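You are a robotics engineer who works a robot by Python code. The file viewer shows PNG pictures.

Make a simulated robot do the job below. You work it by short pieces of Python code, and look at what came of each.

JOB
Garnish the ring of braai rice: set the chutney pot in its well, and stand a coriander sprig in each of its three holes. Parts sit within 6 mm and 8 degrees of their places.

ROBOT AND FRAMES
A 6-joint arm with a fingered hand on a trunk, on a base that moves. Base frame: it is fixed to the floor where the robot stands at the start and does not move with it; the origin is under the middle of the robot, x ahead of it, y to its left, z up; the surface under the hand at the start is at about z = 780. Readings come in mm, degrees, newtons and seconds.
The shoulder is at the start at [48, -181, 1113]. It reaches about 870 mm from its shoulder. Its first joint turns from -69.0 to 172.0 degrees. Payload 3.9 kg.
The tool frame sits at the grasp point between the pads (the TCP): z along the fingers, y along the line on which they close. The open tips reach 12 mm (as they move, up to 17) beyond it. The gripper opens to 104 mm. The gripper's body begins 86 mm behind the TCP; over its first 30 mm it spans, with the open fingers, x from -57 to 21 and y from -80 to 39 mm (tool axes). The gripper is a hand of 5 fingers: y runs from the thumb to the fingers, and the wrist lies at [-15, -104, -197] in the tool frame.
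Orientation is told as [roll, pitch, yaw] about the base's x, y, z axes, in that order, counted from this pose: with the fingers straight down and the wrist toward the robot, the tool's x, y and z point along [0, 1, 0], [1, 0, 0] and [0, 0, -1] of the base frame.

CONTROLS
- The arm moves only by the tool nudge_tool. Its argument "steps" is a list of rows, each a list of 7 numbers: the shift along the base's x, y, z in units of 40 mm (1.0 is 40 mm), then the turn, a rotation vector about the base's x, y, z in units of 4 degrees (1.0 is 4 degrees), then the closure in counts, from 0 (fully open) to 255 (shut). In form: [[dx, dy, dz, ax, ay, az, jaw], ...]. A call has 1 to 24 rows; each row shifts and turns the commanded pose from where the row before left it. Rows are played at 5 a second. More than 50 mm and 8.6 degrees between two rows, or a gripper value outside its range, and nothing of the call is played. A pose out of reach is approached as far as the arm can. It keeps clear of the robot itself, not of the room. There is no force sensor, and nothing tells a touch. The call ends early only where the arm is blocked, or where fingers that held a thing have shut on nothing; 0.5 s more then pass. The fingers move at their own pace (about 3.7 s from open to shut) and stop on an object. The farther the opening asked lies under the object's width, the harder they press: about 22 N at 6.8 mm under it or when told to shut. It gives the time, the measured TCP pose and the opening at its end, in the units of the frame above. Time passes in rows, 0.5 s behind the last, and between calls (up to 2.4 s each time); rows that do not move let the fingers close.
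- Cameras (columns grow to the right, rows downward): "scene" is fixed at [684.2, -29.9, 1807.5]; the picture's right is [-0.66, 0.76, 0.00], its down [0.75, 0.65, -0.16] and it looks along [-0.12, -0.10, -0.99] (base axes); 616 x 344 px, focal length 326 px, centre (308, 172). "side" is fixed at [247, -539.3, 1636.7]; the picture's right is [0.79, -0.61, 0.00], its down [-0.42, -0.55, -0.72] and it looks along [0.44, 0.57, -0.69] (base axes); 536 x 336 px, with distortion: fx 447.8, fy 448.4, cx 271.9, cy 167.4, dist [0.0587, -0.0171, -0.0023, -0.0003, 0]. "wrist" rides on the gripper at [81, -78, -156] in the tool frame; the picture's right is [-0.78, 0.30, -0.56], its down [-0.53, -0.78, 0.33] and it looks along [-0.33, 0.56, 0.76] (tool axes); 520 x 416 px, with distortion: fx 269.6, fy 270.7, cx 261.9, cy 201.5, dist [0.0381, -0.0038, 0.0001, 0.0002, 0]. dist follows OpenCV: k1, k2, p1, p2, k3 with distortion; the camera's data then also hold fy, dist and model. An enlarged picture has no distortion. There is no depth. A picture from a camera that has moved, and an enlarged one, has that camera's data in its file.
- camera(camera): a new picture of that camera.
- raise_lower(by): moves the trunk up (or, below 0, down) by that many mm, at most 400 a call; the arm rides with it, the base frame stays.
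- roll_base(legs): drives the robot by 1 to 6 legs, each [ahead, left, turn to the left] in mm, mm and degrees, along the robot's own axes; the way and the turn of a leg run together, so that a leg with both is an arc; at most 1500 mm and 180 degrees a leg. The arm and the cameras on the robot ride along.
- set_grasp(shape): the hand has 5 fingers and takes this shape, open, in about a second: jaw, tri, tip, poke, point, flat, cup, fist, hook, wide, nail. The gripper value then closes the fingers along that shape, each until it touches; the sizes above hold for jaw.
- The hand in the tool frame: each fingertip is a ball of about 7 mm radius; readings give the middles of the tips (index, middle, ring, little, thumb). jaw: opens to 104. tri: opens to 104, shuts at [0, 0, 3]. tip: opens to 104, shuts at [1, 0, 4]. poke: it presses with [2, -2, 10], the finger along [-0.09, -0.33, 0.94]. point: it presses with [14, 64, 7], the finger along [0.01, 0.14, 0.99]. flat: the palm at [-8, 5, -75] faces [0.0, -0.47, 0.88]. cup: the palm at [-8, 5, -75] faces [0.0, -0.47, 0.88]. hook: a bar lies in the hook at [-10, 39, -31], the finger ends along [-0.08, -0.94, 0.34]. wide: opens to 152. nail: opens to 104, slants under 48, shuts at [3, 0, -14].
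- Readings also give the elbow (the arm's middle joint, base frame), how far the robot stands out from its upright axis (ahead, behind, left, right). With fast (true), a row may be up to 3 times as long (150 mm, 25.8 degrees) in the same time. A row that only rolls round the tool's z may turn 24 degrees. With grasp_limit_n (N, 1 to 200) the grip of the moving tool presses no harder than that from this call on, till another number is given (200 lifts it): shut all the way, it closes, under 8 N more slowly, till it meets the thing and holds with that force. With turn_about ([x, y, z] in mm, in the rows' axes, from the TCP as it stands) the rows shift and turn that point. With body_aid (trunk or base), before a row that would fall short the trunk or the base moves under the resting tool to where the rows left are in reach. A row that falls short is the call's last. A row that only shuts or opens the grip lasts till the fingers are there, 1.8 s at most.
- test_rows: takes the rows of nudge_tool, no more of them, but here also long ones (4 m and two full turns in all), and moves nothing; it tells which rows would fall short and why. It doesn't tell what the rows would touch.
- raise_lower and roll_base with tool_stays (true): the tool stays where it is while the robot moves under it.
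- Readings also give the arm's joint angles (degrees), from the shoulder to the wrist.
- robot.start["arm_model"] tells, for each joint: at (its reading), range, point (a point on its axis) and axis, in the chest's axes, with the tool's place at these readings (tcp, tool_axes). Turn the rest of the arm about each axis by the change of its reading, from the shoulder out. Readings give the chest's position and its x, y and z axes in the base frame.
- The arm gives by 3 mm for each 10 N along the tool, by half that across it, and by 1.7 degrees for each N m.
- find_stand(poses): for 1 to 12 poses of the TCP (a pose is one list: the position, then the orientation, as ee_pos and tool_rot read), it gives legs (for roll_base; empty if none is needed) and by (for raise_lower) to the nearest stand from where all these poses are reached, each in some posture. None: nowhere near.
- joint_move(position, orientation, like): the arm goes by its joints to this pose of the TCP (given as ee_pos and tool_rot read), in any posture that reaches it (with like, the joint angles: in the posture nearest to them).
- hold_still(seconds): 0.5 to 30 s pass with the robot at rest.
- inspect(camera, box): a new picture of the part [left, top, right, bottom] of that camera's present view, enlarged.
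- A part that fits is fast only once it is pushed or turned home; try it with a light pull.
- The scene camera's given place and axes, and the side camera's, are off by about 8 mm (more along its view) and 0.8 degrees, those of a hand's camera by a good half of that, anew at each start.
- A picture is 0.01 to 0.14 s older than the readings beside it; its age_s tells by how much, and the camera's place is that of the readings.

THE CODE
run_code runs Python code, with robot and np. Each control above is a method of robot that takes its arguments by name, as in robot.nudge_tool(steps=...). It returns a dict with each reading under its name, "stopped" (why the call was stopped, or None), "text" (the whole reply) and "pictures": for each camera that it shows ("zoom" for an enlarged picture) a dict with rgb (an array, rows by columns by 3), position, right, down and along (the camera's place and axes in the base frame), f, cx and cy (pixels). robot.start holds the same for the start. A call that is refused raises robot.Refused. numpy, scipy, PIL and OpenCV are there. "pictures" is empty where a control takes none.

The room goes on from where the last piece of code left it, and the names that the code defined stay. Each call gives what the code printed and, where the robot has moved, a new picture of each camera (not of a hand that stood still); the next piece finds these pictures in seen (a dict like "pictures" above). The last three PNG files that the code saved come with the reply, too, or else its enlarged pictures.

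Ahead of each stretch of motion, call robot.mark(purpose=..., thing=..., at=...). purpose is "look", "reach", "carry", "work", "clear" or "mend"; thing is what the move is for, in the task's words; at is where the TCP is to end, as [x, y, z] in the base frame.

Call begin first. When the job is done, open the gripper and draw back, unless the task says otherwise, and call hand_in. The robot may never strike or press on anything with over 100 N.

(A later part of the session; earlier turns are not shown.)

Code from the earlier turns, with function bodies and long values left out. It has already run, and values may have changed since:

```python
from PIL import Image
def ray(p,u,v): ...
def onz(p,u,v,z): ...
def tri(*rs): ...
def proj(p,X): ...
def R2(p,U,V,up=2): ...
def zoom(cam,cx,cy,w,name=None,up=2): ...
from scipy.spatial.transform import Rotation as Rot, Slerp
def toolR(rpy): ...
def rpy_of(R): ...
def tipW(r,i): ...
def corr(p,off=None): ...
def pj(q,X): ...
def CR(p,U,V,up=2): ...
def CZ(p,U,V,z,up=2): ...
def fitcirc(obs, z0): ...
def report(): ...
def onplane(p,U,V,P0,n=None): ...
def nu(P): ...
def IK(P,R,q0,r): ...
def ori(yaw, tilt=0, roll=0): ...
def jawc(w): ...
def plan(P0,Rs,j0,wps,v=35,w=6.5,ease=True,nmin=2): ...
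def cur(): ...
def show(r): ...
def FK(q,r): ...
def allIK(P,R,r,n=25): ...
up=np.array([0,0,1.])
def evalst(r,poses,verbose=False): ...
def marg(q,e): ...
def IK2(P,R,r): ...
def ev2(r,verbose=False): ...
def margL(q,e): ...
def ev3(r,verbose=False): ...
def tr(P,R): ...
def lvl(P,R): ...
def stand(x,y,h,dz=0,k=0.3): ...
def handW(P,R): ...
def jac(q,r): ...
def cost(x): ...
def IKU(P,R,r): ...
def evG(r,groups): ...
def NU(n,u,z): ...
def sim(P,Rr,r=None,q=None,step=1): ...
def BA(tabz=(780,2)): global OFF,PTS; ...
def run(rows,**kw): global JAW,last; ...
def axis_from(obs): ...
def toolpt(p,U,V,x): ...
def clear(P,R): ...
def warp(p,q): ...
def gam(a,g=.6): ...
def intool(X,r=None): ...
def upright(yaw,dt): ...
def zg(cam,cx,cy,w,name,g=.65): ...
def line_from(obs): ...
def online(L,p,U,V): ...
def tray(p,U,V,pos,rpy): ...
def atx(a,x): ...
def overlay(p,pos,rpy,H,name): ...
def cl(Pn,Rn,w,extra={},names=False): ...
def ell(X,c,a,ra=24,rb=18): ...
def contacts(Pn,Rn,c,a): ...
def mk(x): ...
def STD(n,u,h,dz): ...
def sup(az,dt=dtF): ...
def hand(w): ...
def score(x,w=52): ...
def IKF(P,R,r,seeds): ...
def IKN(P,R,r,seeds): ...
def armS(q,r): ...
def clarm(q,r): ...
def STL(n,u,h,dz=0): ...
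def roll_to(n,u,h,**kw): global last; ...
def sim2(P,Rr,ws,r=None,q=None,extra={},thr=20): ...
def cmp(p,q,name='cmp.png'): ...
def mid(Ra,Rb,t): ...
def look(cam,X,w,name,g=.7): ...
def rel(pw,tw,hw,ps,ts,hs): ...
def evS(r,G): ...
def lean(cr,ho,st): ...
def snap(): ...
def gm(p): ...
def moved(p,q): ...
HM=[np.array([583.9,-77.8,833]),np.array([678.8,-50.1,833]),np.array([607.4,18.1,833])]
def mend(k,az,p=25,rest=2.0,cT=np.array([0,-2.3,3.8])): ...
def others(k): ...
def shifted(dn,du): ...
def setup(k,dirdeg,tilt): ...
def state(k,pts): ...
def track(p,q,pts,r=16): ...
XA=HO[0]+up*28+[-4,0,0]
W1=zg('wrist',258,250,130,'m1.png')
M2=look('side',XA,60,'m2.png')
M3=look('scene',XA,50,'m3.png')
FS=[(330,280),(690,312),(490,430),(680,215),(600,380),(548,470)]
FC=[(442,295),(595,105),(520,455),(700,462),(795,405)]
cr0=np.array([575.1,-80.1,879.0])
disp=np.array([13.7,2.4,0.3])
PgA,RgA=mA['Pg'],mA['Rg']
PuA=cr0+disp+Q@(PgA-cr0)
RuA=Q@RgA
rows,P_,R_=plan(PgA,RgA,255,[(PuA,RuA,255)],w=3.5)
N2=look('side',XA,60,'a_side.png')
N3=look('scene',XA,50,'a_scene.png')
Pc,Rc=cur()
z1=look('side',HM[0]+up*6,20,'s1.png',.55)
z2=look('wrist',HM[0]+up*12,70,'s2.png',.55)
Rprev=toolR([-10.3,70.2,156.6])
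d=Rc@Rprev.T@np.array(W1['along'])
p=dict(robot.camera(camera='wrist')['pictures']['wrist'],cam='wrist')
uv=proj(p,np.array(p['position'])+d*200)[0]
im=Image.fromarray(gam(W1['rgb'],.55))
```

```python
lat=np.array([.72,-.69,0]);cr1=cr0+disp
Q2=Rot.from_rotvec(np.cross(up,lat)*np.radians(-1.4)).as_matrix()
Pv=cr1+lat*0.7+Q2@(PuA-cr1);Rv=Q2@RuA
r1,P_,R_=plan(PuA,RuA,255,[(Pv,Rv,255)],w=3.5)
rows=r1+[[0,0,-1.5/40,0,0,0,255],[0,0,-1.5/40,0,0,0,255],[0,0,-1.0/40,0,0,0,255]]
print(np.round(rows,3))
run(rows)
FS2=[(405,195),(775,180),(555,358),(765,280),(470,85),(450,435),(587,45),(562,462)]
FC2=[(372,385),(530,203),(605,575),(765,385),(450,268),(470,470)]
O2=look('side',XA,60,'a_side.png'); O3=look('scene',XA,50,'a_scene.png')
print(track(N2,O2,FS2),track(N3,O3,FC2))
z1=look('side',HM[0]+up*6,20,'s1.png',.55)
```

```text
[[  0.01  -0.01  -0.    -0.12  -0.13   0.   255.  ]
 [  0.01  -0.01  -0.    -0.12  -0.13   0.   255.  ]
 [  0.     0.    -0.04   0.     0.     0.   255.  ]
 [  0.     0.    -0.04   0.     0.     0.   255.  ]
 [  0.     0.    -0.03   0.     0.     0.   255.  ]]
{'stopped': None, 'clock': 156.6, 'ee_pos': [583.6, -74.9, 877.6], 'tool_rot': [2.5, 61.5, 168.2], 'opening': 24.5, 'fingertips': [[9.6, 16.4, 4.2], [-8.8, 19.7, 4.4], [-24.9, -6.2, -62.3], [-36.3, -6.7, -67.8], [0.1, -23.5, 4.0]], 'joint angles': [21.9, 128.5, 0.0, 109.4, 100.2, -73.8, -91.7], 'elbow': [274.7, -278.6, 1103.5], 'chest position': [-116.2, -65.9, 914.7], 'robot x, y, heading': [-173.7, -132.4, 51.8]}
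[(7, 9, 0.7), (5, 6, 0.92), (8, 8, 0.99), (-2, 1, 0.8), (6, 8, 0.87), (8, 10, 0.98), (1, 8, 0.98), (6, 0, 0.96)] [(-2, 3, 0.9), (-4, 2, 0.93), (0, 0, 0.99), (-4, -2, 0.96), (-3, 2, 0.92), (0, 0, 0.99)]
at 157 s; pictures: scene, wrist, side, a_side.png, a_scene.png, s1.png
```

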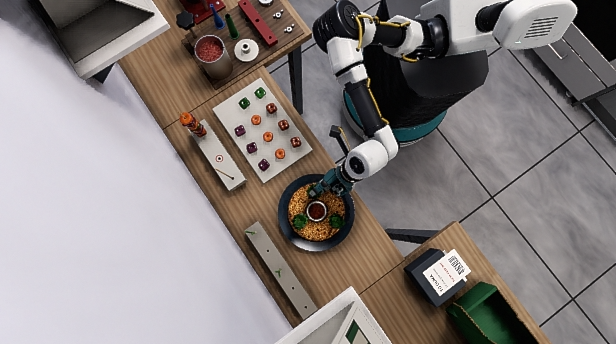

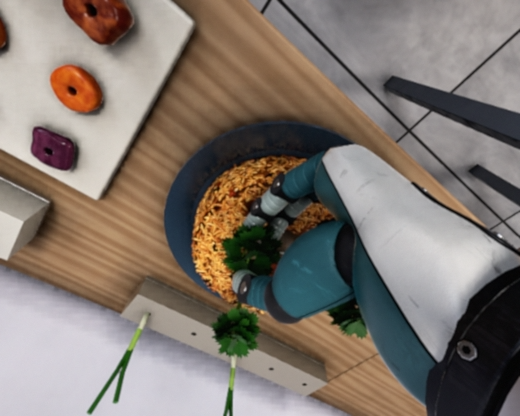

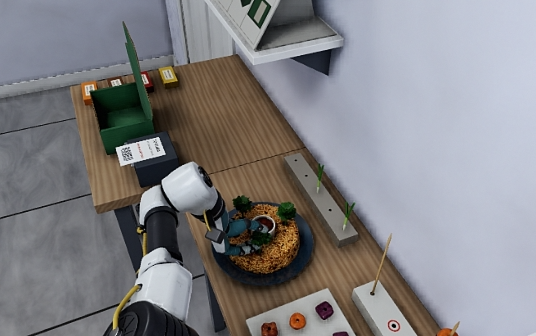

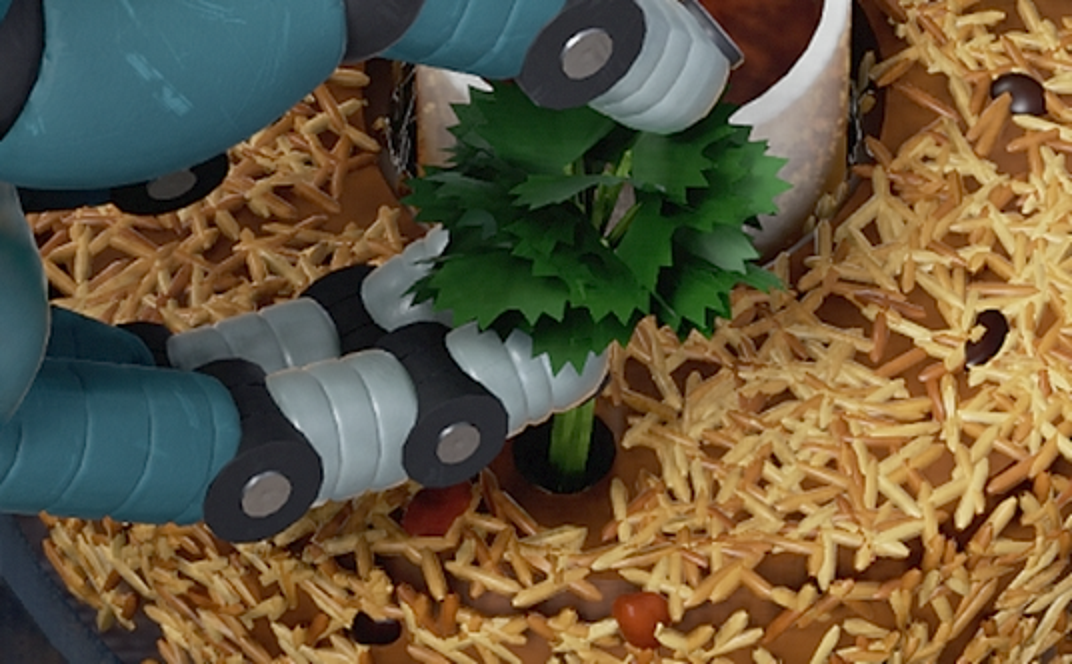

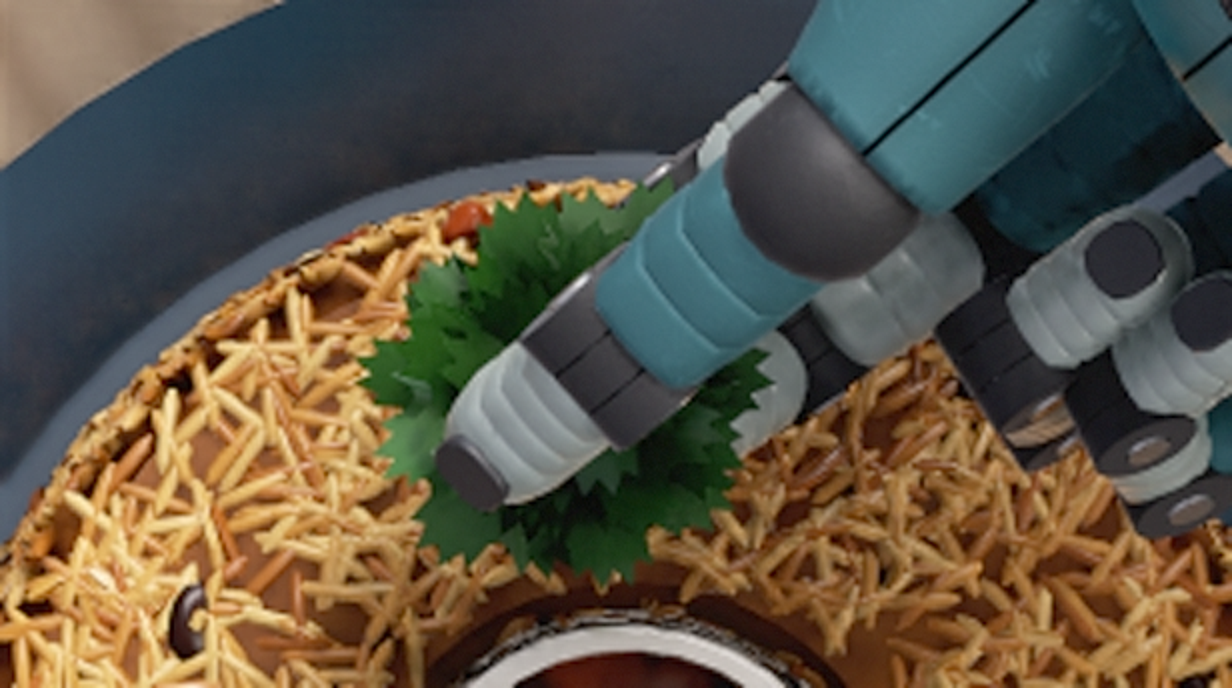

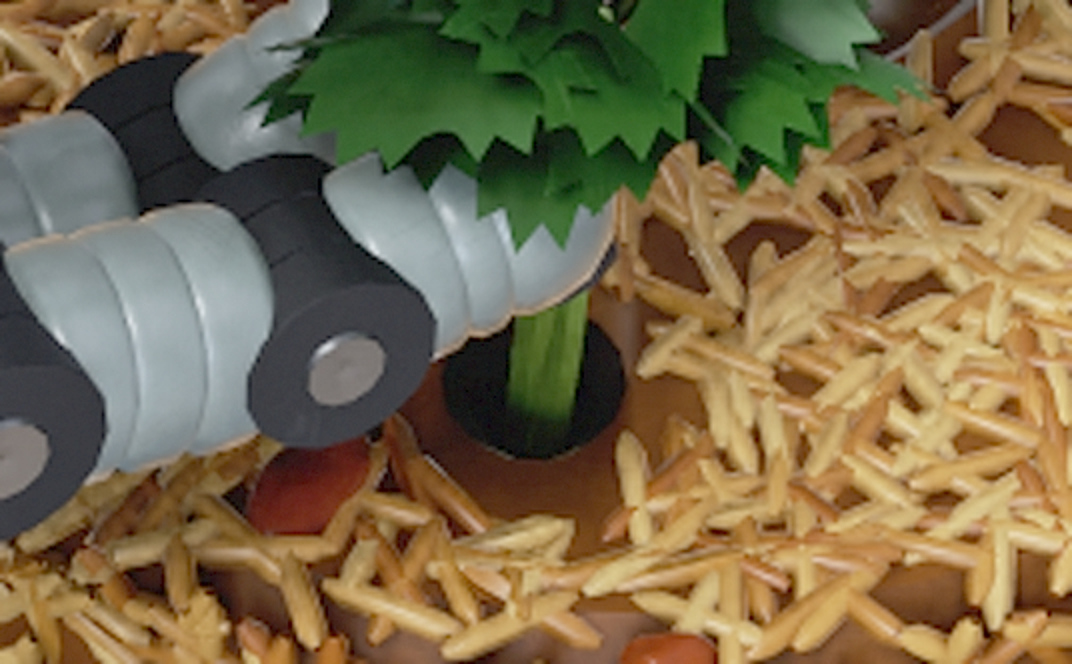

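```python
rows=[[.72*.9/40,-.69*.9/40,-0.2/40,0,0,0,255],[0,0,-1.0/40,0,0,0,255],[0,0,-1.0/40,0,0,0,255]]
run(rows)
P2=look('side',XA,60,'a_side.png'); P3=look('scene',XA,50,'a_scene.png')
FS2=[(425,200),(780,186),(563,366),(660,170),(476,93),(458,445),(588,53),(568,462)]
print(track(O2,P2,FS2),track(O3,P3,FC2))
z1=look('side',HM[0]+up*6,20,'s1.png',.55)
```

```text
{'stopped': None, 'clock': 157.7, 'ee_pos': [584.3, -74.4, 875.9], 'tool_rot': [2.7, 62.1, 168.2], 'opening': 25.3, 'fingertips': [[9.3, 15.3, 3.5], [-8.4, 19.7, 2.7], [-25.1, -4.6, -61.9], [-36.3, -6.7, -67.8], [-0.3, -25.6, 2.3]], 'joint angles': [22.0, 127.8, 0.0, 109.8, 99.0, -74.1, -91.2], 'elbow': [273.6, -278.4, 1099.8], 'chest position': [-116.4, -66.8, 915.2], 'robot x, y, heading': [-173.7, -132.4, 51.8]}
[(9, 1, 0.77), (6, 5, 0.81), (8, 2, 0.98), (12, 5, 0.92), (-8, 15, 0.71), (7, 13, 0.98), (9, 8, 0.98), (2, 1, 0.96)] [(-10, -1, 0.82), (-11, 3, 0.77), (-11, 2, 0.61), (-9, 0, 0.98), (-9, 0, 0.79), (-13, 0, 0.99)]
at 158 s; pictures: scene, wrist, side, a_side.png, a_scene.png, s1.png
```

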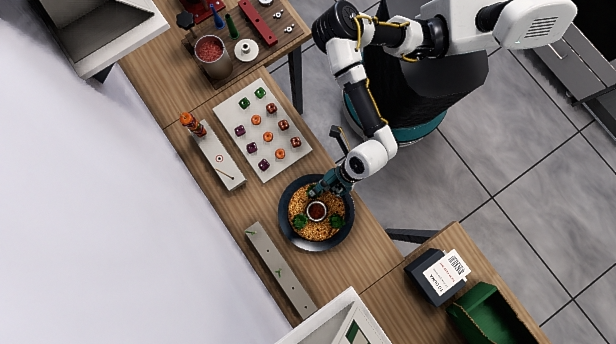

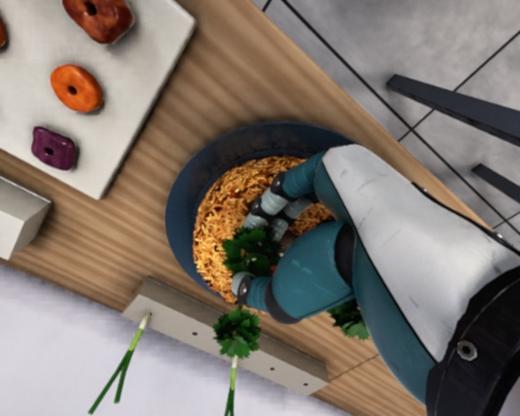

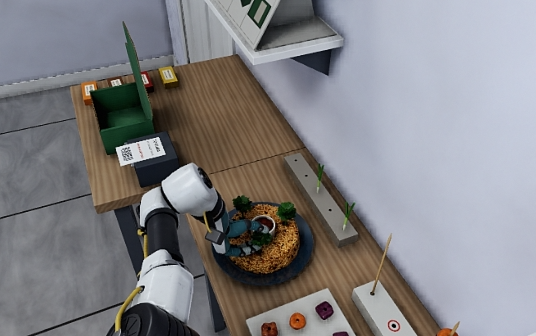

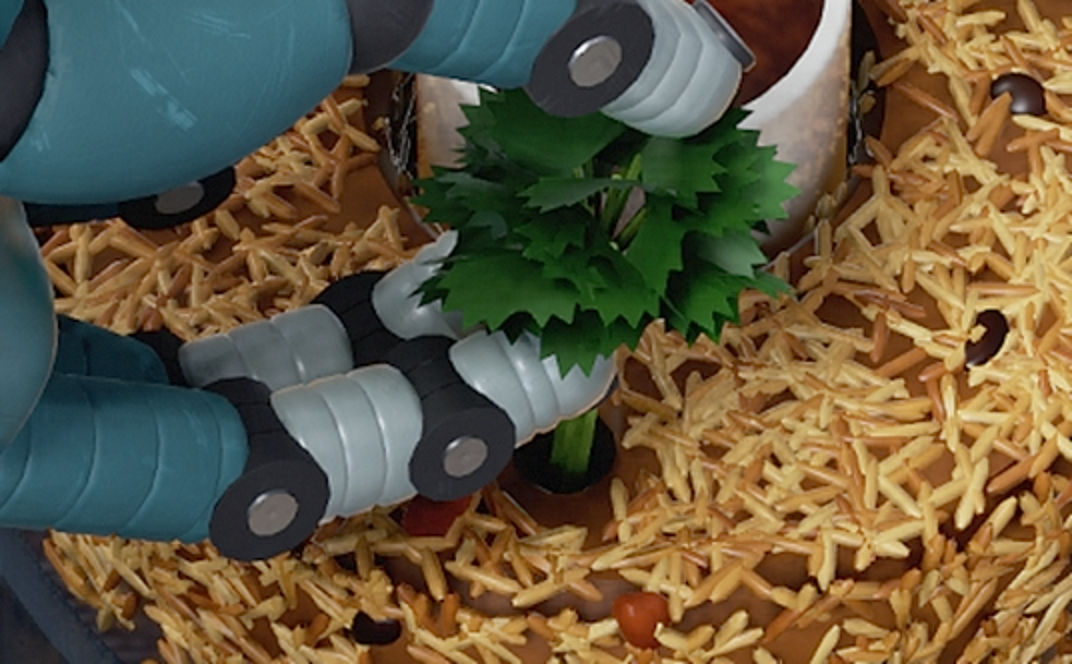

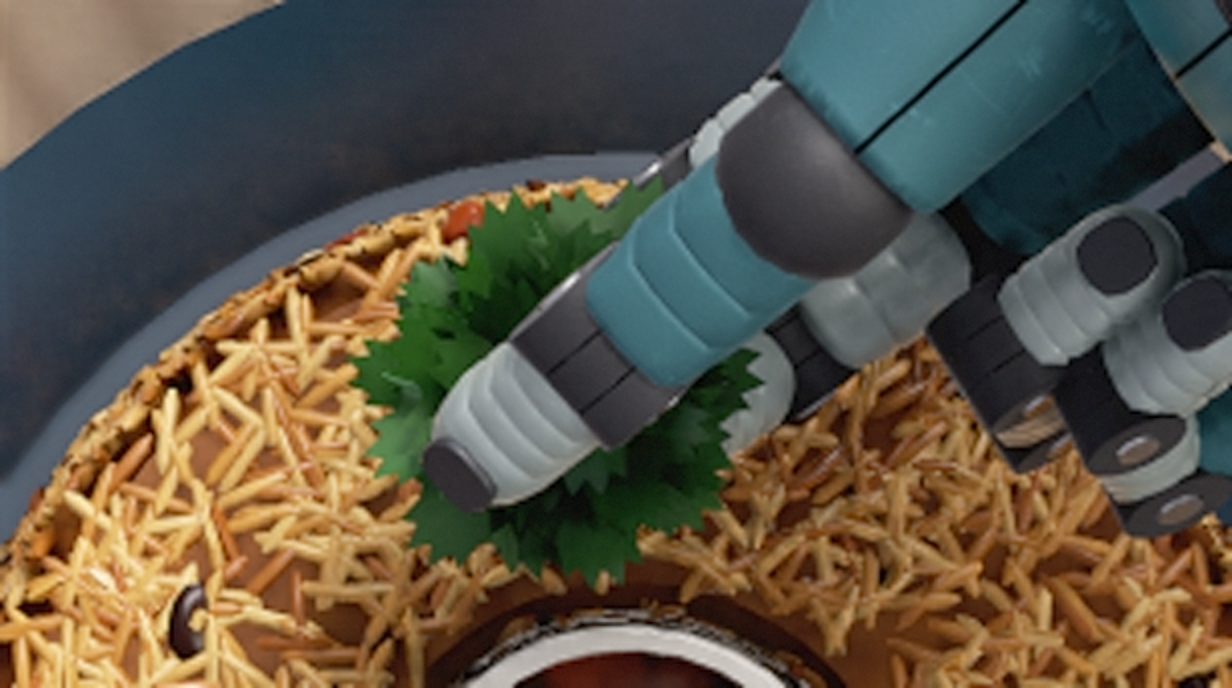

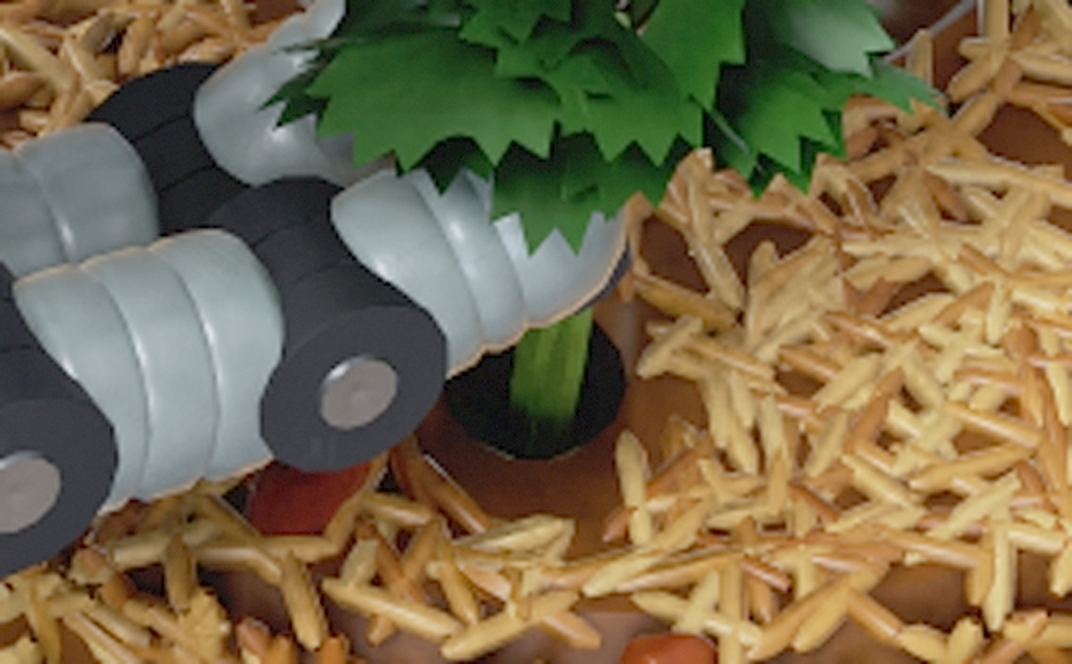

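```python
Pw=Pv+np.array([.72*.9,-.69*.9,-6.2]);piv=HM[0]+up*22+np.array([3,0,0])
Q3=Rot.from_rotvec(np.cross(up,lat)*np.radians(-2.3)).as_matrix()
Px=piv+Q3@(Pw-piv)+up*4.5;Rx=Q3@Rv
rows,P_,R_=plan(Pw,Rv,255,[(Pw+up*4,Rv,255,2.5),(Px,Rx,255)],w=1.5)
print(np.round(rows,3))
run(rows)
Q2s=look('side',XA,60,'a_side.png'); Q3s=look('scene',XA,50,'a_scene.png')
FS2=[(434,201),(786,191),(571,368),(672,175),(580,290),(465,458),(597,61),(570,463)]
FC2=[(362,385),(520,203),(595,575),(755,385),(440,268),(458,470)]
print(track(P2,Q2s,FS2),track(P3,Q3s,FC2))
z1=look('side',HM[0]+up*6,20,'s1.png',.55)
```

```text
[[  0.     0.     0.04   0.     0.     0.   255.  ]
 [  0.     0.     0.05   0.     0.     0.   255.  ]
 [ -0.     0.     0.02  -0.1   -0.11  -0.   255.  ]
 [ -0.01   0.01   0.01  -0.21  -0.22   0.   255.  ]
 [ -0.     0.     0.    -0.08  -0.09   0.   255.  ]]
{'stopped': None, 'clock': 158.9, 'ee_pos': [583.8, -74.1, 878.7], 'tool_rot': [5.6, 63.3, 170.8], 'opening': 24.5, 'fingertips': [[7.9, 16.6, 5.0], [-9.1, 19.6, 3.5], [-25.1, -4.6, -61.9], [-36.3, -6.7, -67.8], [0.2, -22.6, 3.5]], 'joint angles': [21.7, 128.6, 0.0, 110.8, 97.8, -74.5, -90.1], 'elbow': [273.9, -276.3, 1104.5], 'chest position': [-115.9, -66.6, 915.0], 'robot x, y, heading': [-173.7, -132.4, 51.8]}
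[(-16, 3, 0.74), (-15, -4, 0.81), (-14, 0, 0.98), (-19, -2, 0.91), (-16, 0, 0.93), (-10, -2, 0.97), (-28, -4, 0.97), (-7, 1, 0.94)] [(13, -5, 0.77), (13, -4, 0.69), (-2, 3, 0.72), (13, -7, 0.96), (14, -4, 0.69), (21, -8, 0.99)]
at 159 s; pictures: scene, wrist, side, a_side.png, a_scene.png, s1.png
```

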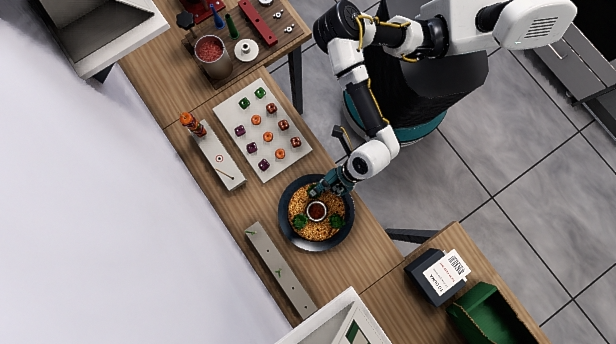

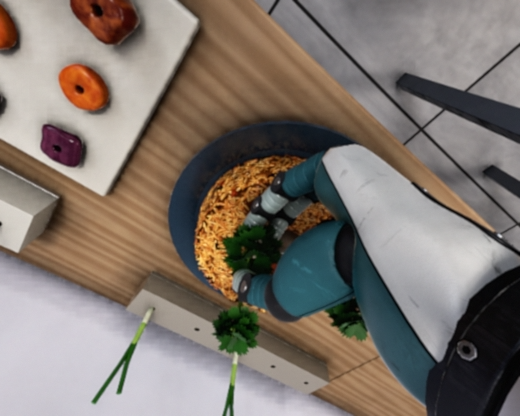

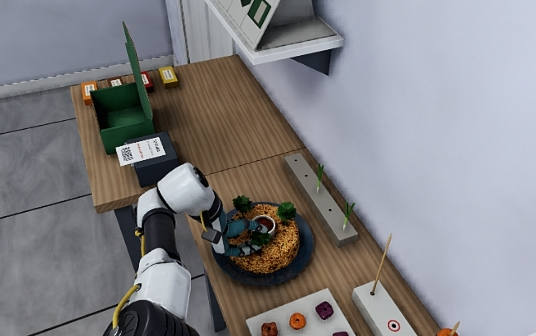

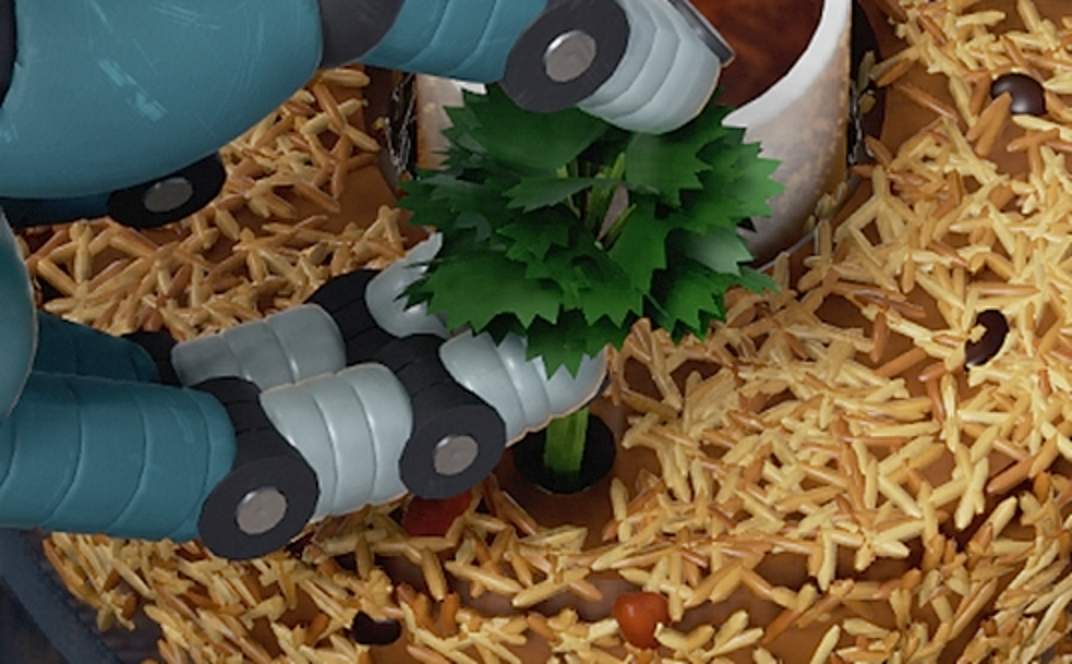

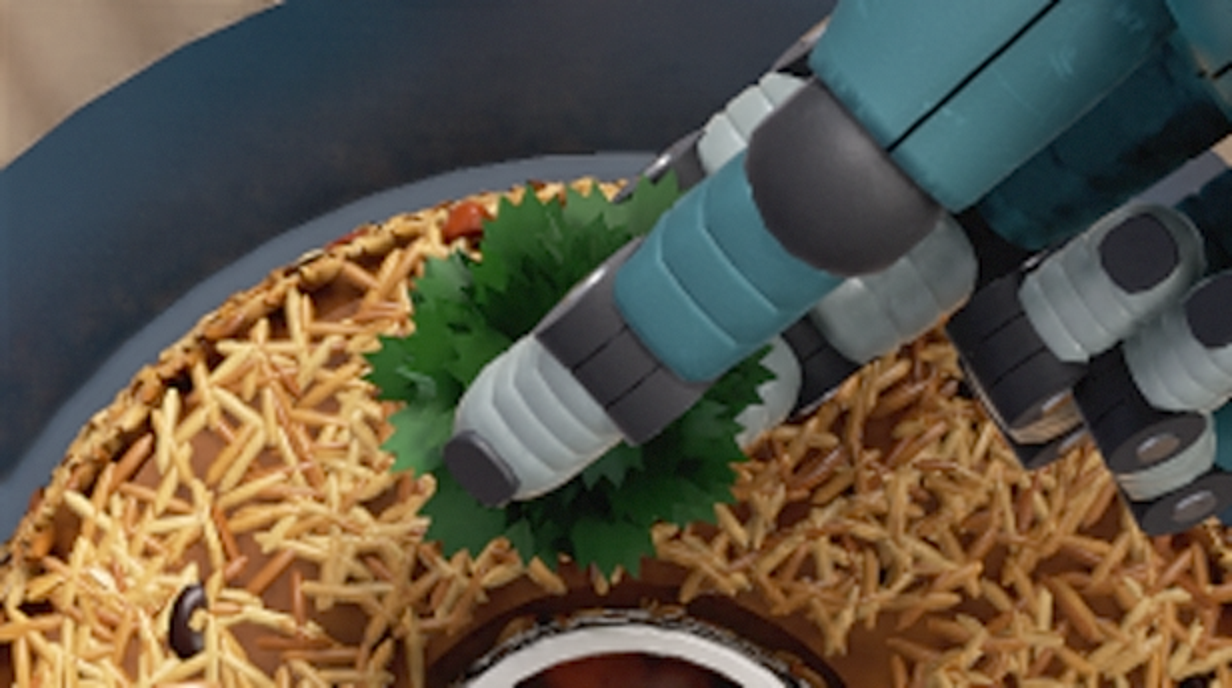

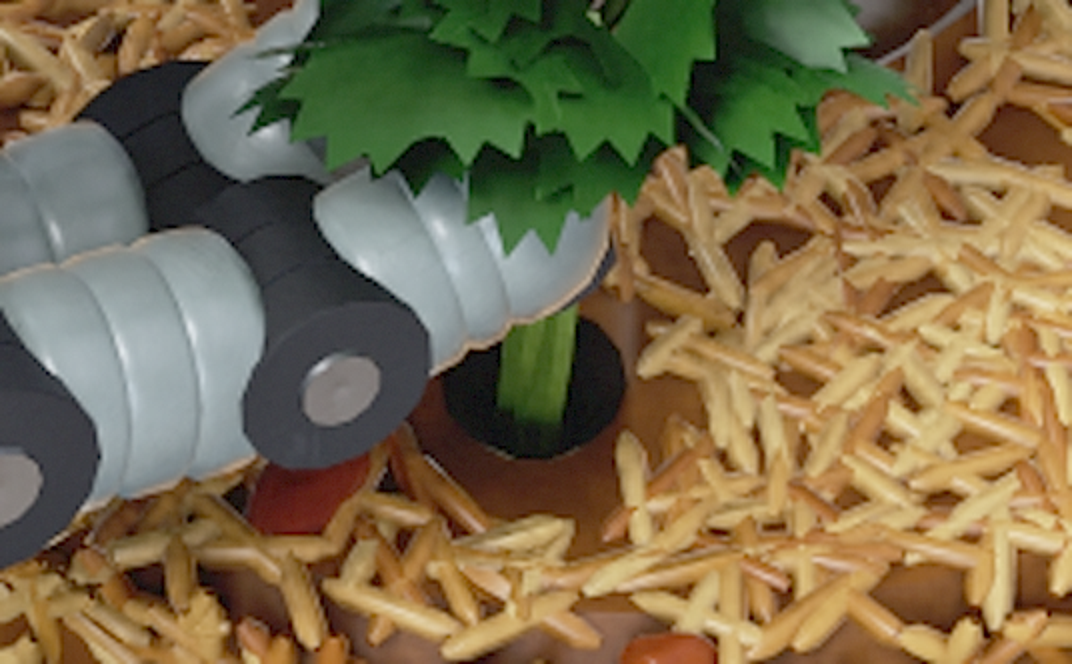

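```python
cr2=cr1+np.array([0,0,-1.])
Q4=Rot.from_rotvec(np.cross(up,lat)*np.radians(-1.2)).as_matrix()
Py=cr2+lat*1.3+Q4@(Px-cr2)+up*2.2;Ry=Q4@Rx
rows,P_,R_=plan(Px,Rx,255,[(Px+up*2,Rx,255,2.5),(Py,Ry,255)],w=1.0)
print(np.round(rows,3))
run(rows)
R2s=look('side',XA,60,'a_side.png'); R3s=look('scene',XA,50,'a_scene.png')
FS2=[(420,203),(772,187),(557,368),(653,173),(564,290),(455,456),(569,57),(563,463)]
FC2=[(375,380),(533,199),(608,568),(768,378),(454,264),(479,462)]
print(track(Q2s,R2s,FS2),track(Q3s,R3s,FC2))
z1=look('side',HM[0]+up*6,20,'s1.png',.55)
```

```text
[[  0.     0.     0.03   0.     0.     0.   255.  ]
 [  0.    -0.     0.02  -0.04  -0.04  -0.   255.  ]
 [  0.01  -0.01   0.    -0.12  -0.12  -0.   255.  ]
 [  0.01  -0.01   0.    -0.05  -0.05  -0.   255.  ]]
{'stopped': None, 'clock': 159.9, 'ee_pos': [584.6, -74.7, 879.8], 'tool_rot': [7.0, 64.3, 172.2], 'opening': 24.5, 'fingertips': [[7.9, 16.6, 5.0], [-9.1, 19.6, 3.5], [-25.1, -4.6, -61.9], [-36.3, -6.7, -67.8], [0.2, -22.6, 3.5]], 'joint angles': [21.4, 128.9, 0.0, 111.1, 96.7, -74.6, -89.5], 'elbow': [273.6, -274.2, 1102.7], 'chest position': [-115.9, -66.6, 915.1], 'robot x, y, heading': [-173.7, -132.4, 51.8]}
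[(4, -11, 0.71), (6, -10, 0.97), (5, -13, 0.98), (6, -14, 0.9), (4, -14, 0.92), (9, -10, 0.99), (-2, -12, 0.99), (6, 1, 0.93)] [(-3, 0, 0.92), (-1, 1, 0.93), (-1, 1, 0.75), (-3, 5, 0.98), (-3, 2, 0.93), (1, 4, 0.99)]
at 160 s; pictures: scene, wrist, side, a_side.png, a_scene.png, s1.png
```

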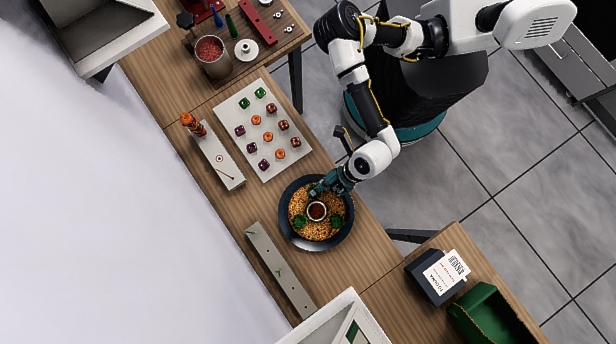

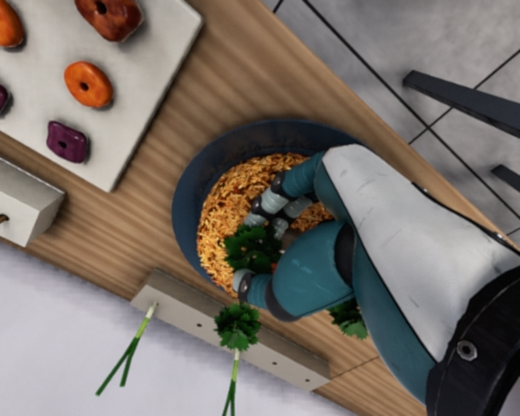

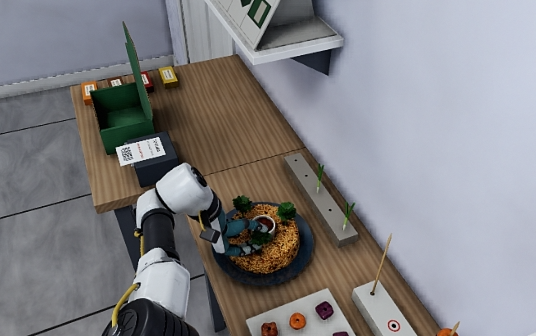

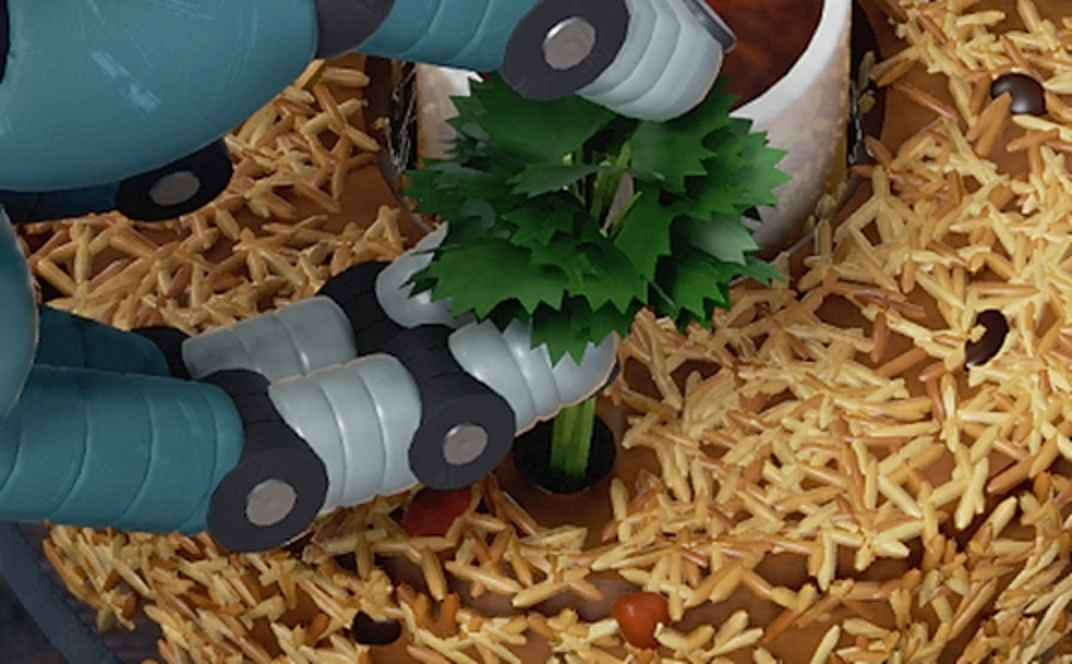

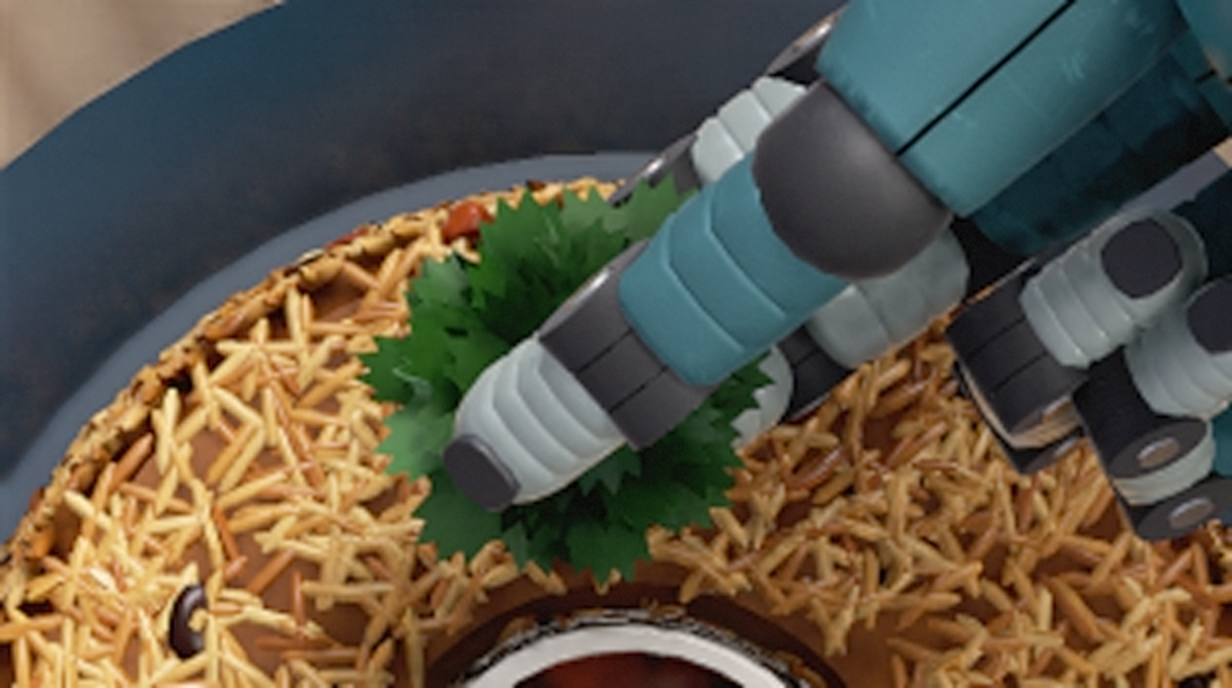

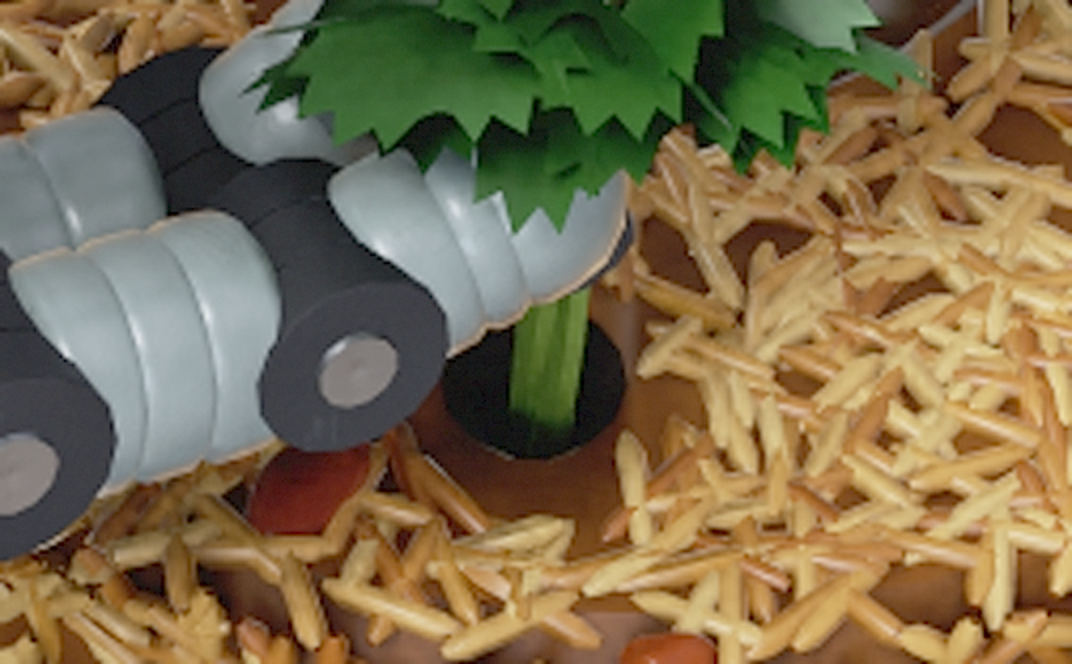

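```python
dep=np.array([.69,.72,0])
Q5=Rot.from_rotvec(np.cross(up,dep)*np.radians(-1.0)+np.cross(up,lat)*np.radians(-.5)).as_matrix()
Pz=cr2-lat*1.4-dep*0.6+Q5@(Py-cr2)-up*3.0;Rz=Q5@Ry
rows,P_,R_=plan(Py,Ry,255,[(Pz+up*1.2,Rz,255,1.5),(Pz,Rz,255,1.5)],w=1.0)
print(np.round(rows,3))
run(rows)
S2s=look('side',XA,60,'a_side.png'); S3s=look('scene',XA,50,'a_scene.png')
FS2=[(424,192),(778,177),(562,355),(659,159),(568,276),(464,446),(567,45),(569,463)]
print(track(R2s,S2s,FS2),track(R3s,S3s,FC2))
z1=look('side',HM[0]+up*6,20,'s1.png',.55)
```

```text
[[ -0.01   0.01  -0.01   0.02  -0.07  -0.   255.  ]
 [ -0.02   0.01  -0.02   0.05  -0.14  -0.   255.  ]
 [ -0.     0.    -0.03   0.02  -0.06  -0.   255.  ]
 [  0.     0.    -0.01   0.     0.     0.   255.  ]]
{'stopped': None, 'clock': 161.1, 'ee_pos': [583.8, -73.6, 877.9], 'tool_rot': [6.0, 65.7, 171.2], 'opening': 24.5, 'fingertips': [[7.9, 16.6, 5.0], [-9.1, 19.6, 3.5], [-25.1, -4.6, -61.9], [-36.3, -6.7, -67.8], [0.2, -22.6, 3.5]], 'joint angles': [22.1, 127.2, 0.0, 112.9, 93.7, -75.2, -87.4], 'elbow': [279.1, -280.4, 1098.8], 'chest position': [-116.1, -66.8, 915.2], 'robot x, y, heading': [-173.7, -132.4, 51.8]}
[(-10, 12, 0.77), (-11, 11, 0.96), (-12, 13, 0.98), (-14, 15, 0.89), (-14, 14, 0.94), (-7, 14, 0.98), (-16, 19, 0.98), (-5, -1, 0.94)] [(9, -7, 0.84), (11, -5, 0.63), (-12, 1, 0.67), (8, -4, 0.97), (20, 27, 0.72), (12, -11, 0.99)]
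at 161 s; pictures: scene, wrist, side, a_side.png, a_scene.png, s1.png
```

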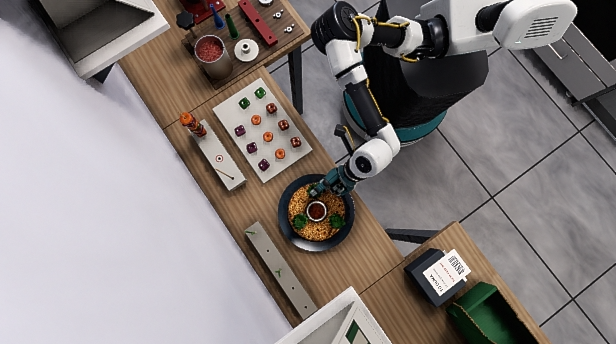

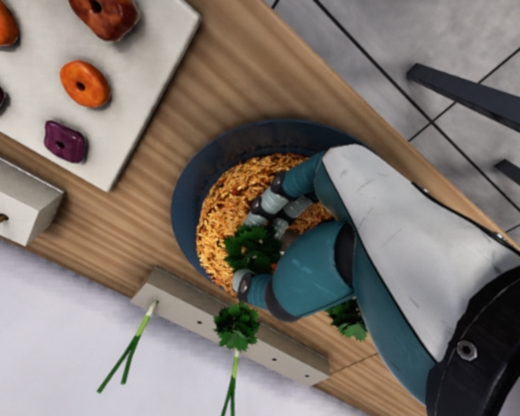

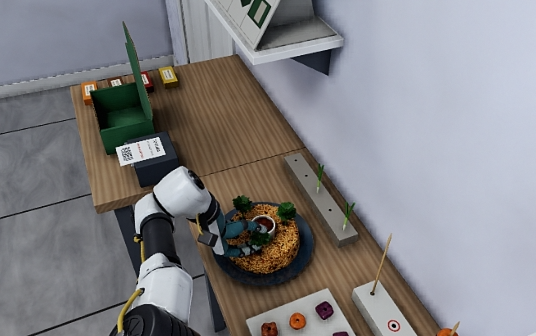

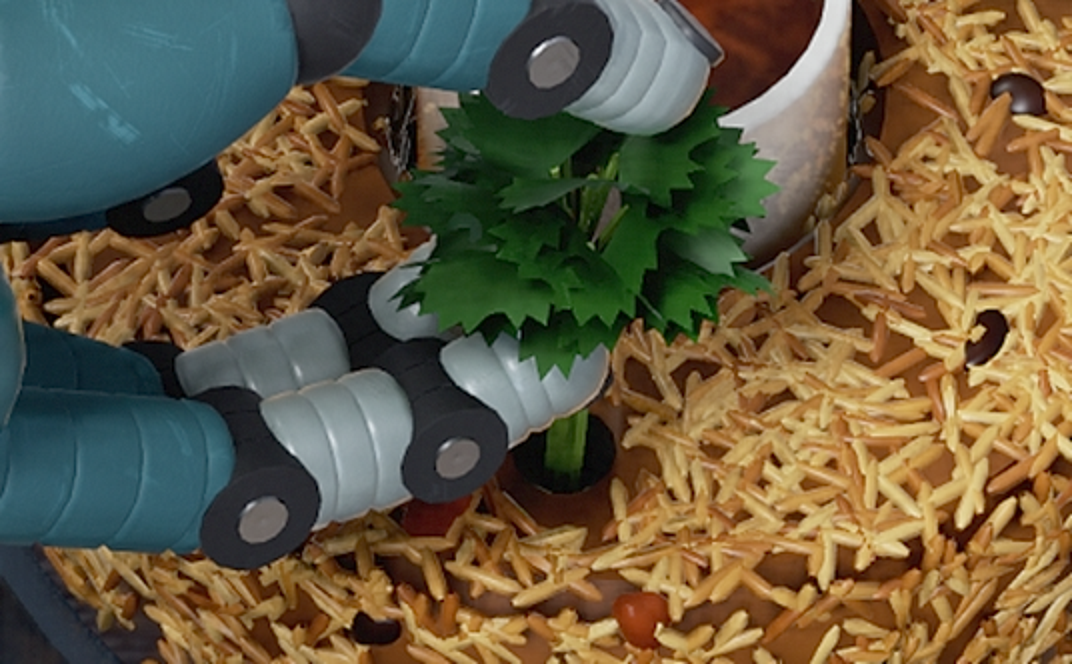

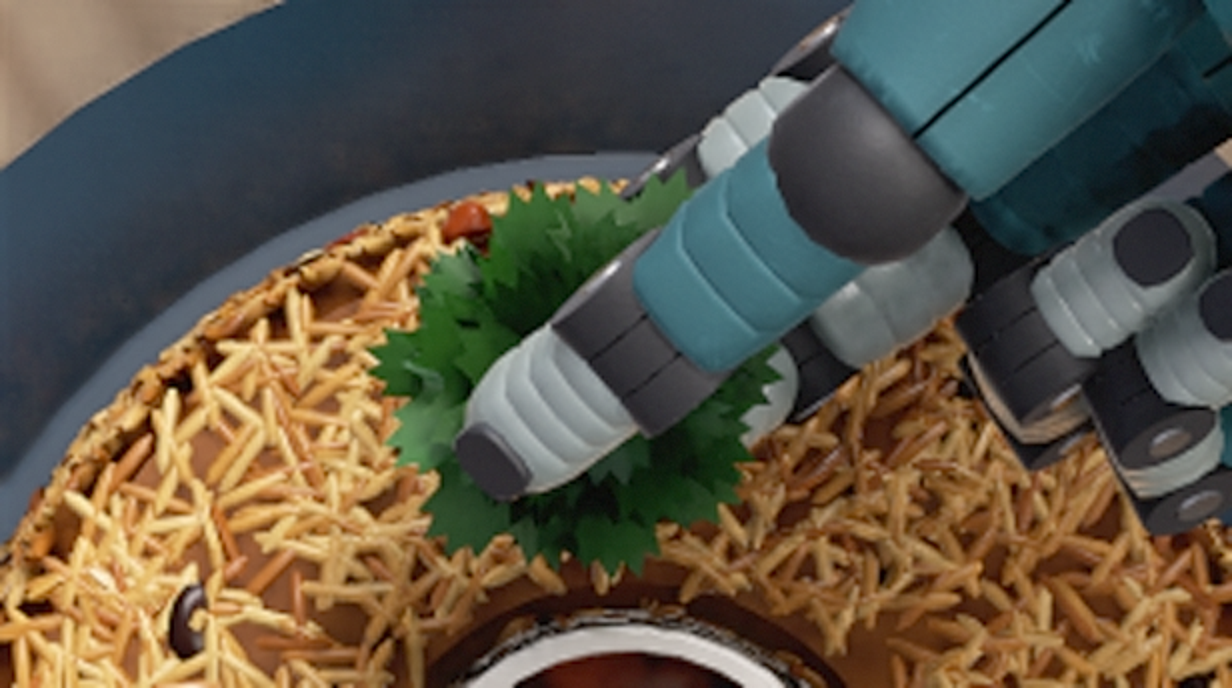

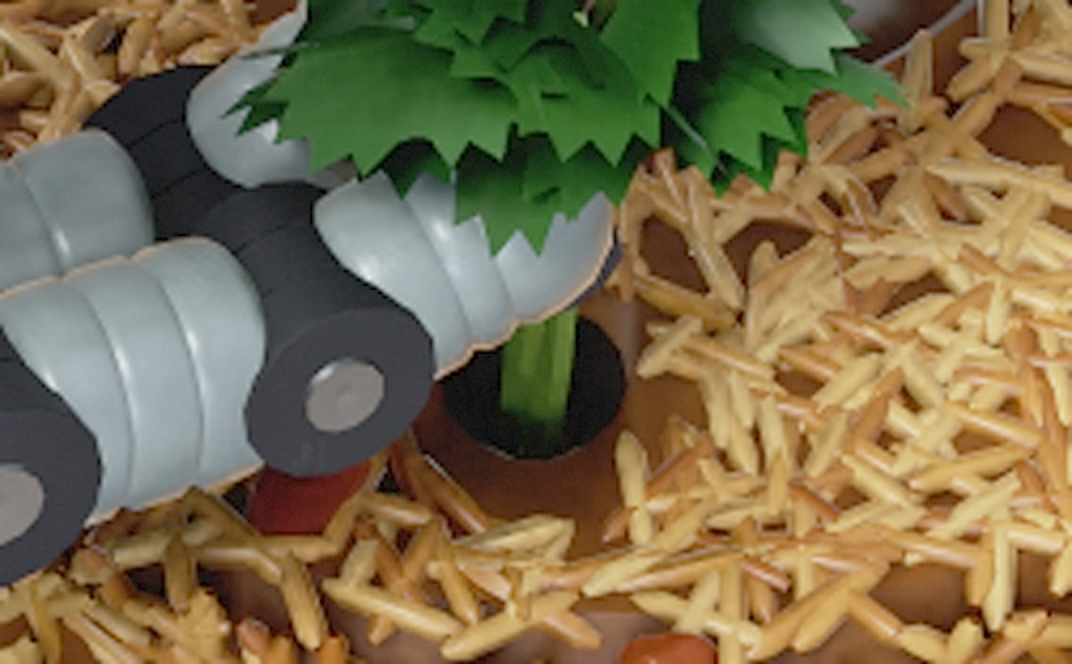

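```python
Q6=Rot.from_rotvec(np.cross(up,lat)*np.radians(-.4)).as_matrix()
Pa=cr2+lat*0.8+Q6@(Pz-cr2);Ra=Q6@Rz
rows,P_,R_=plan(Pz,Rz,255,[(Pa,Ra,255,1.5)],w=1.0)
rows+=[[0,0,-1.2/40,0,0,0,255],[0,0,-1.2/40,0,0,0,255],[0,0,-1.0/40,0,0,0,255]]
run(rows)
T2s=look('side',XA,60,'a_side.png'); T3s=look('scene',XA,50,'a_scene.png')
FS2=[(414,204),(767,188),(550,368),(645,174),(554,290),(457,460),(551,64),(564,463)]
FC2=[(382,374),(543,195),(612,562),(773,379),(460,260),(492,455)]
print(track(S2s,T2s,FS2),track(S3s,T3s,FC2))
z1=look('side',HM[0]+up*6,20,'s1.png',.55)
```

```text
{'stopped': None, 'clock': 162.2, 'ee_pos': [584.8, -75.4, 876.7], 'tool_rot': [6.1, 65.8, 171.2], 'opening': 26.3, 'fingertips': [[9.0, 15.0, 2.9], [-9.5, 18.6, 2.8], [-25.1, -4.6, -61.9], [-36.3, -6.7, -67.8], [0.2, -24.4, 3.2]], 'joint angles': [22.2, 126.4, 0.0, 113.0, 92.9, -75.6, -87.2], 'elbow': [278.4, -281.7, 1091.5], 'chest position': [-116.5, -66.8, 915.2], 'robot x, y, heading': [-173.7, -132.4, 51.8]}
[(10, 4, 0.6), (7, 7, 0.92), (8, 6, 0.99), (9, 7, 0.83), (9, 6, 0.93), (12, 8, 0.98), (13, 6, 0.99), (2, 1, 0.96)] [(-8, -1, 0.87), (32, -7, 0.75), (13, -8, 0.7), (-9, -3, 0.97), (-8, 0, 0.76), (-12, 0, 1.0)]
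at 162 s; pictures: scene, wrist, side, a_side.png, a_scene.png, s1.png
```

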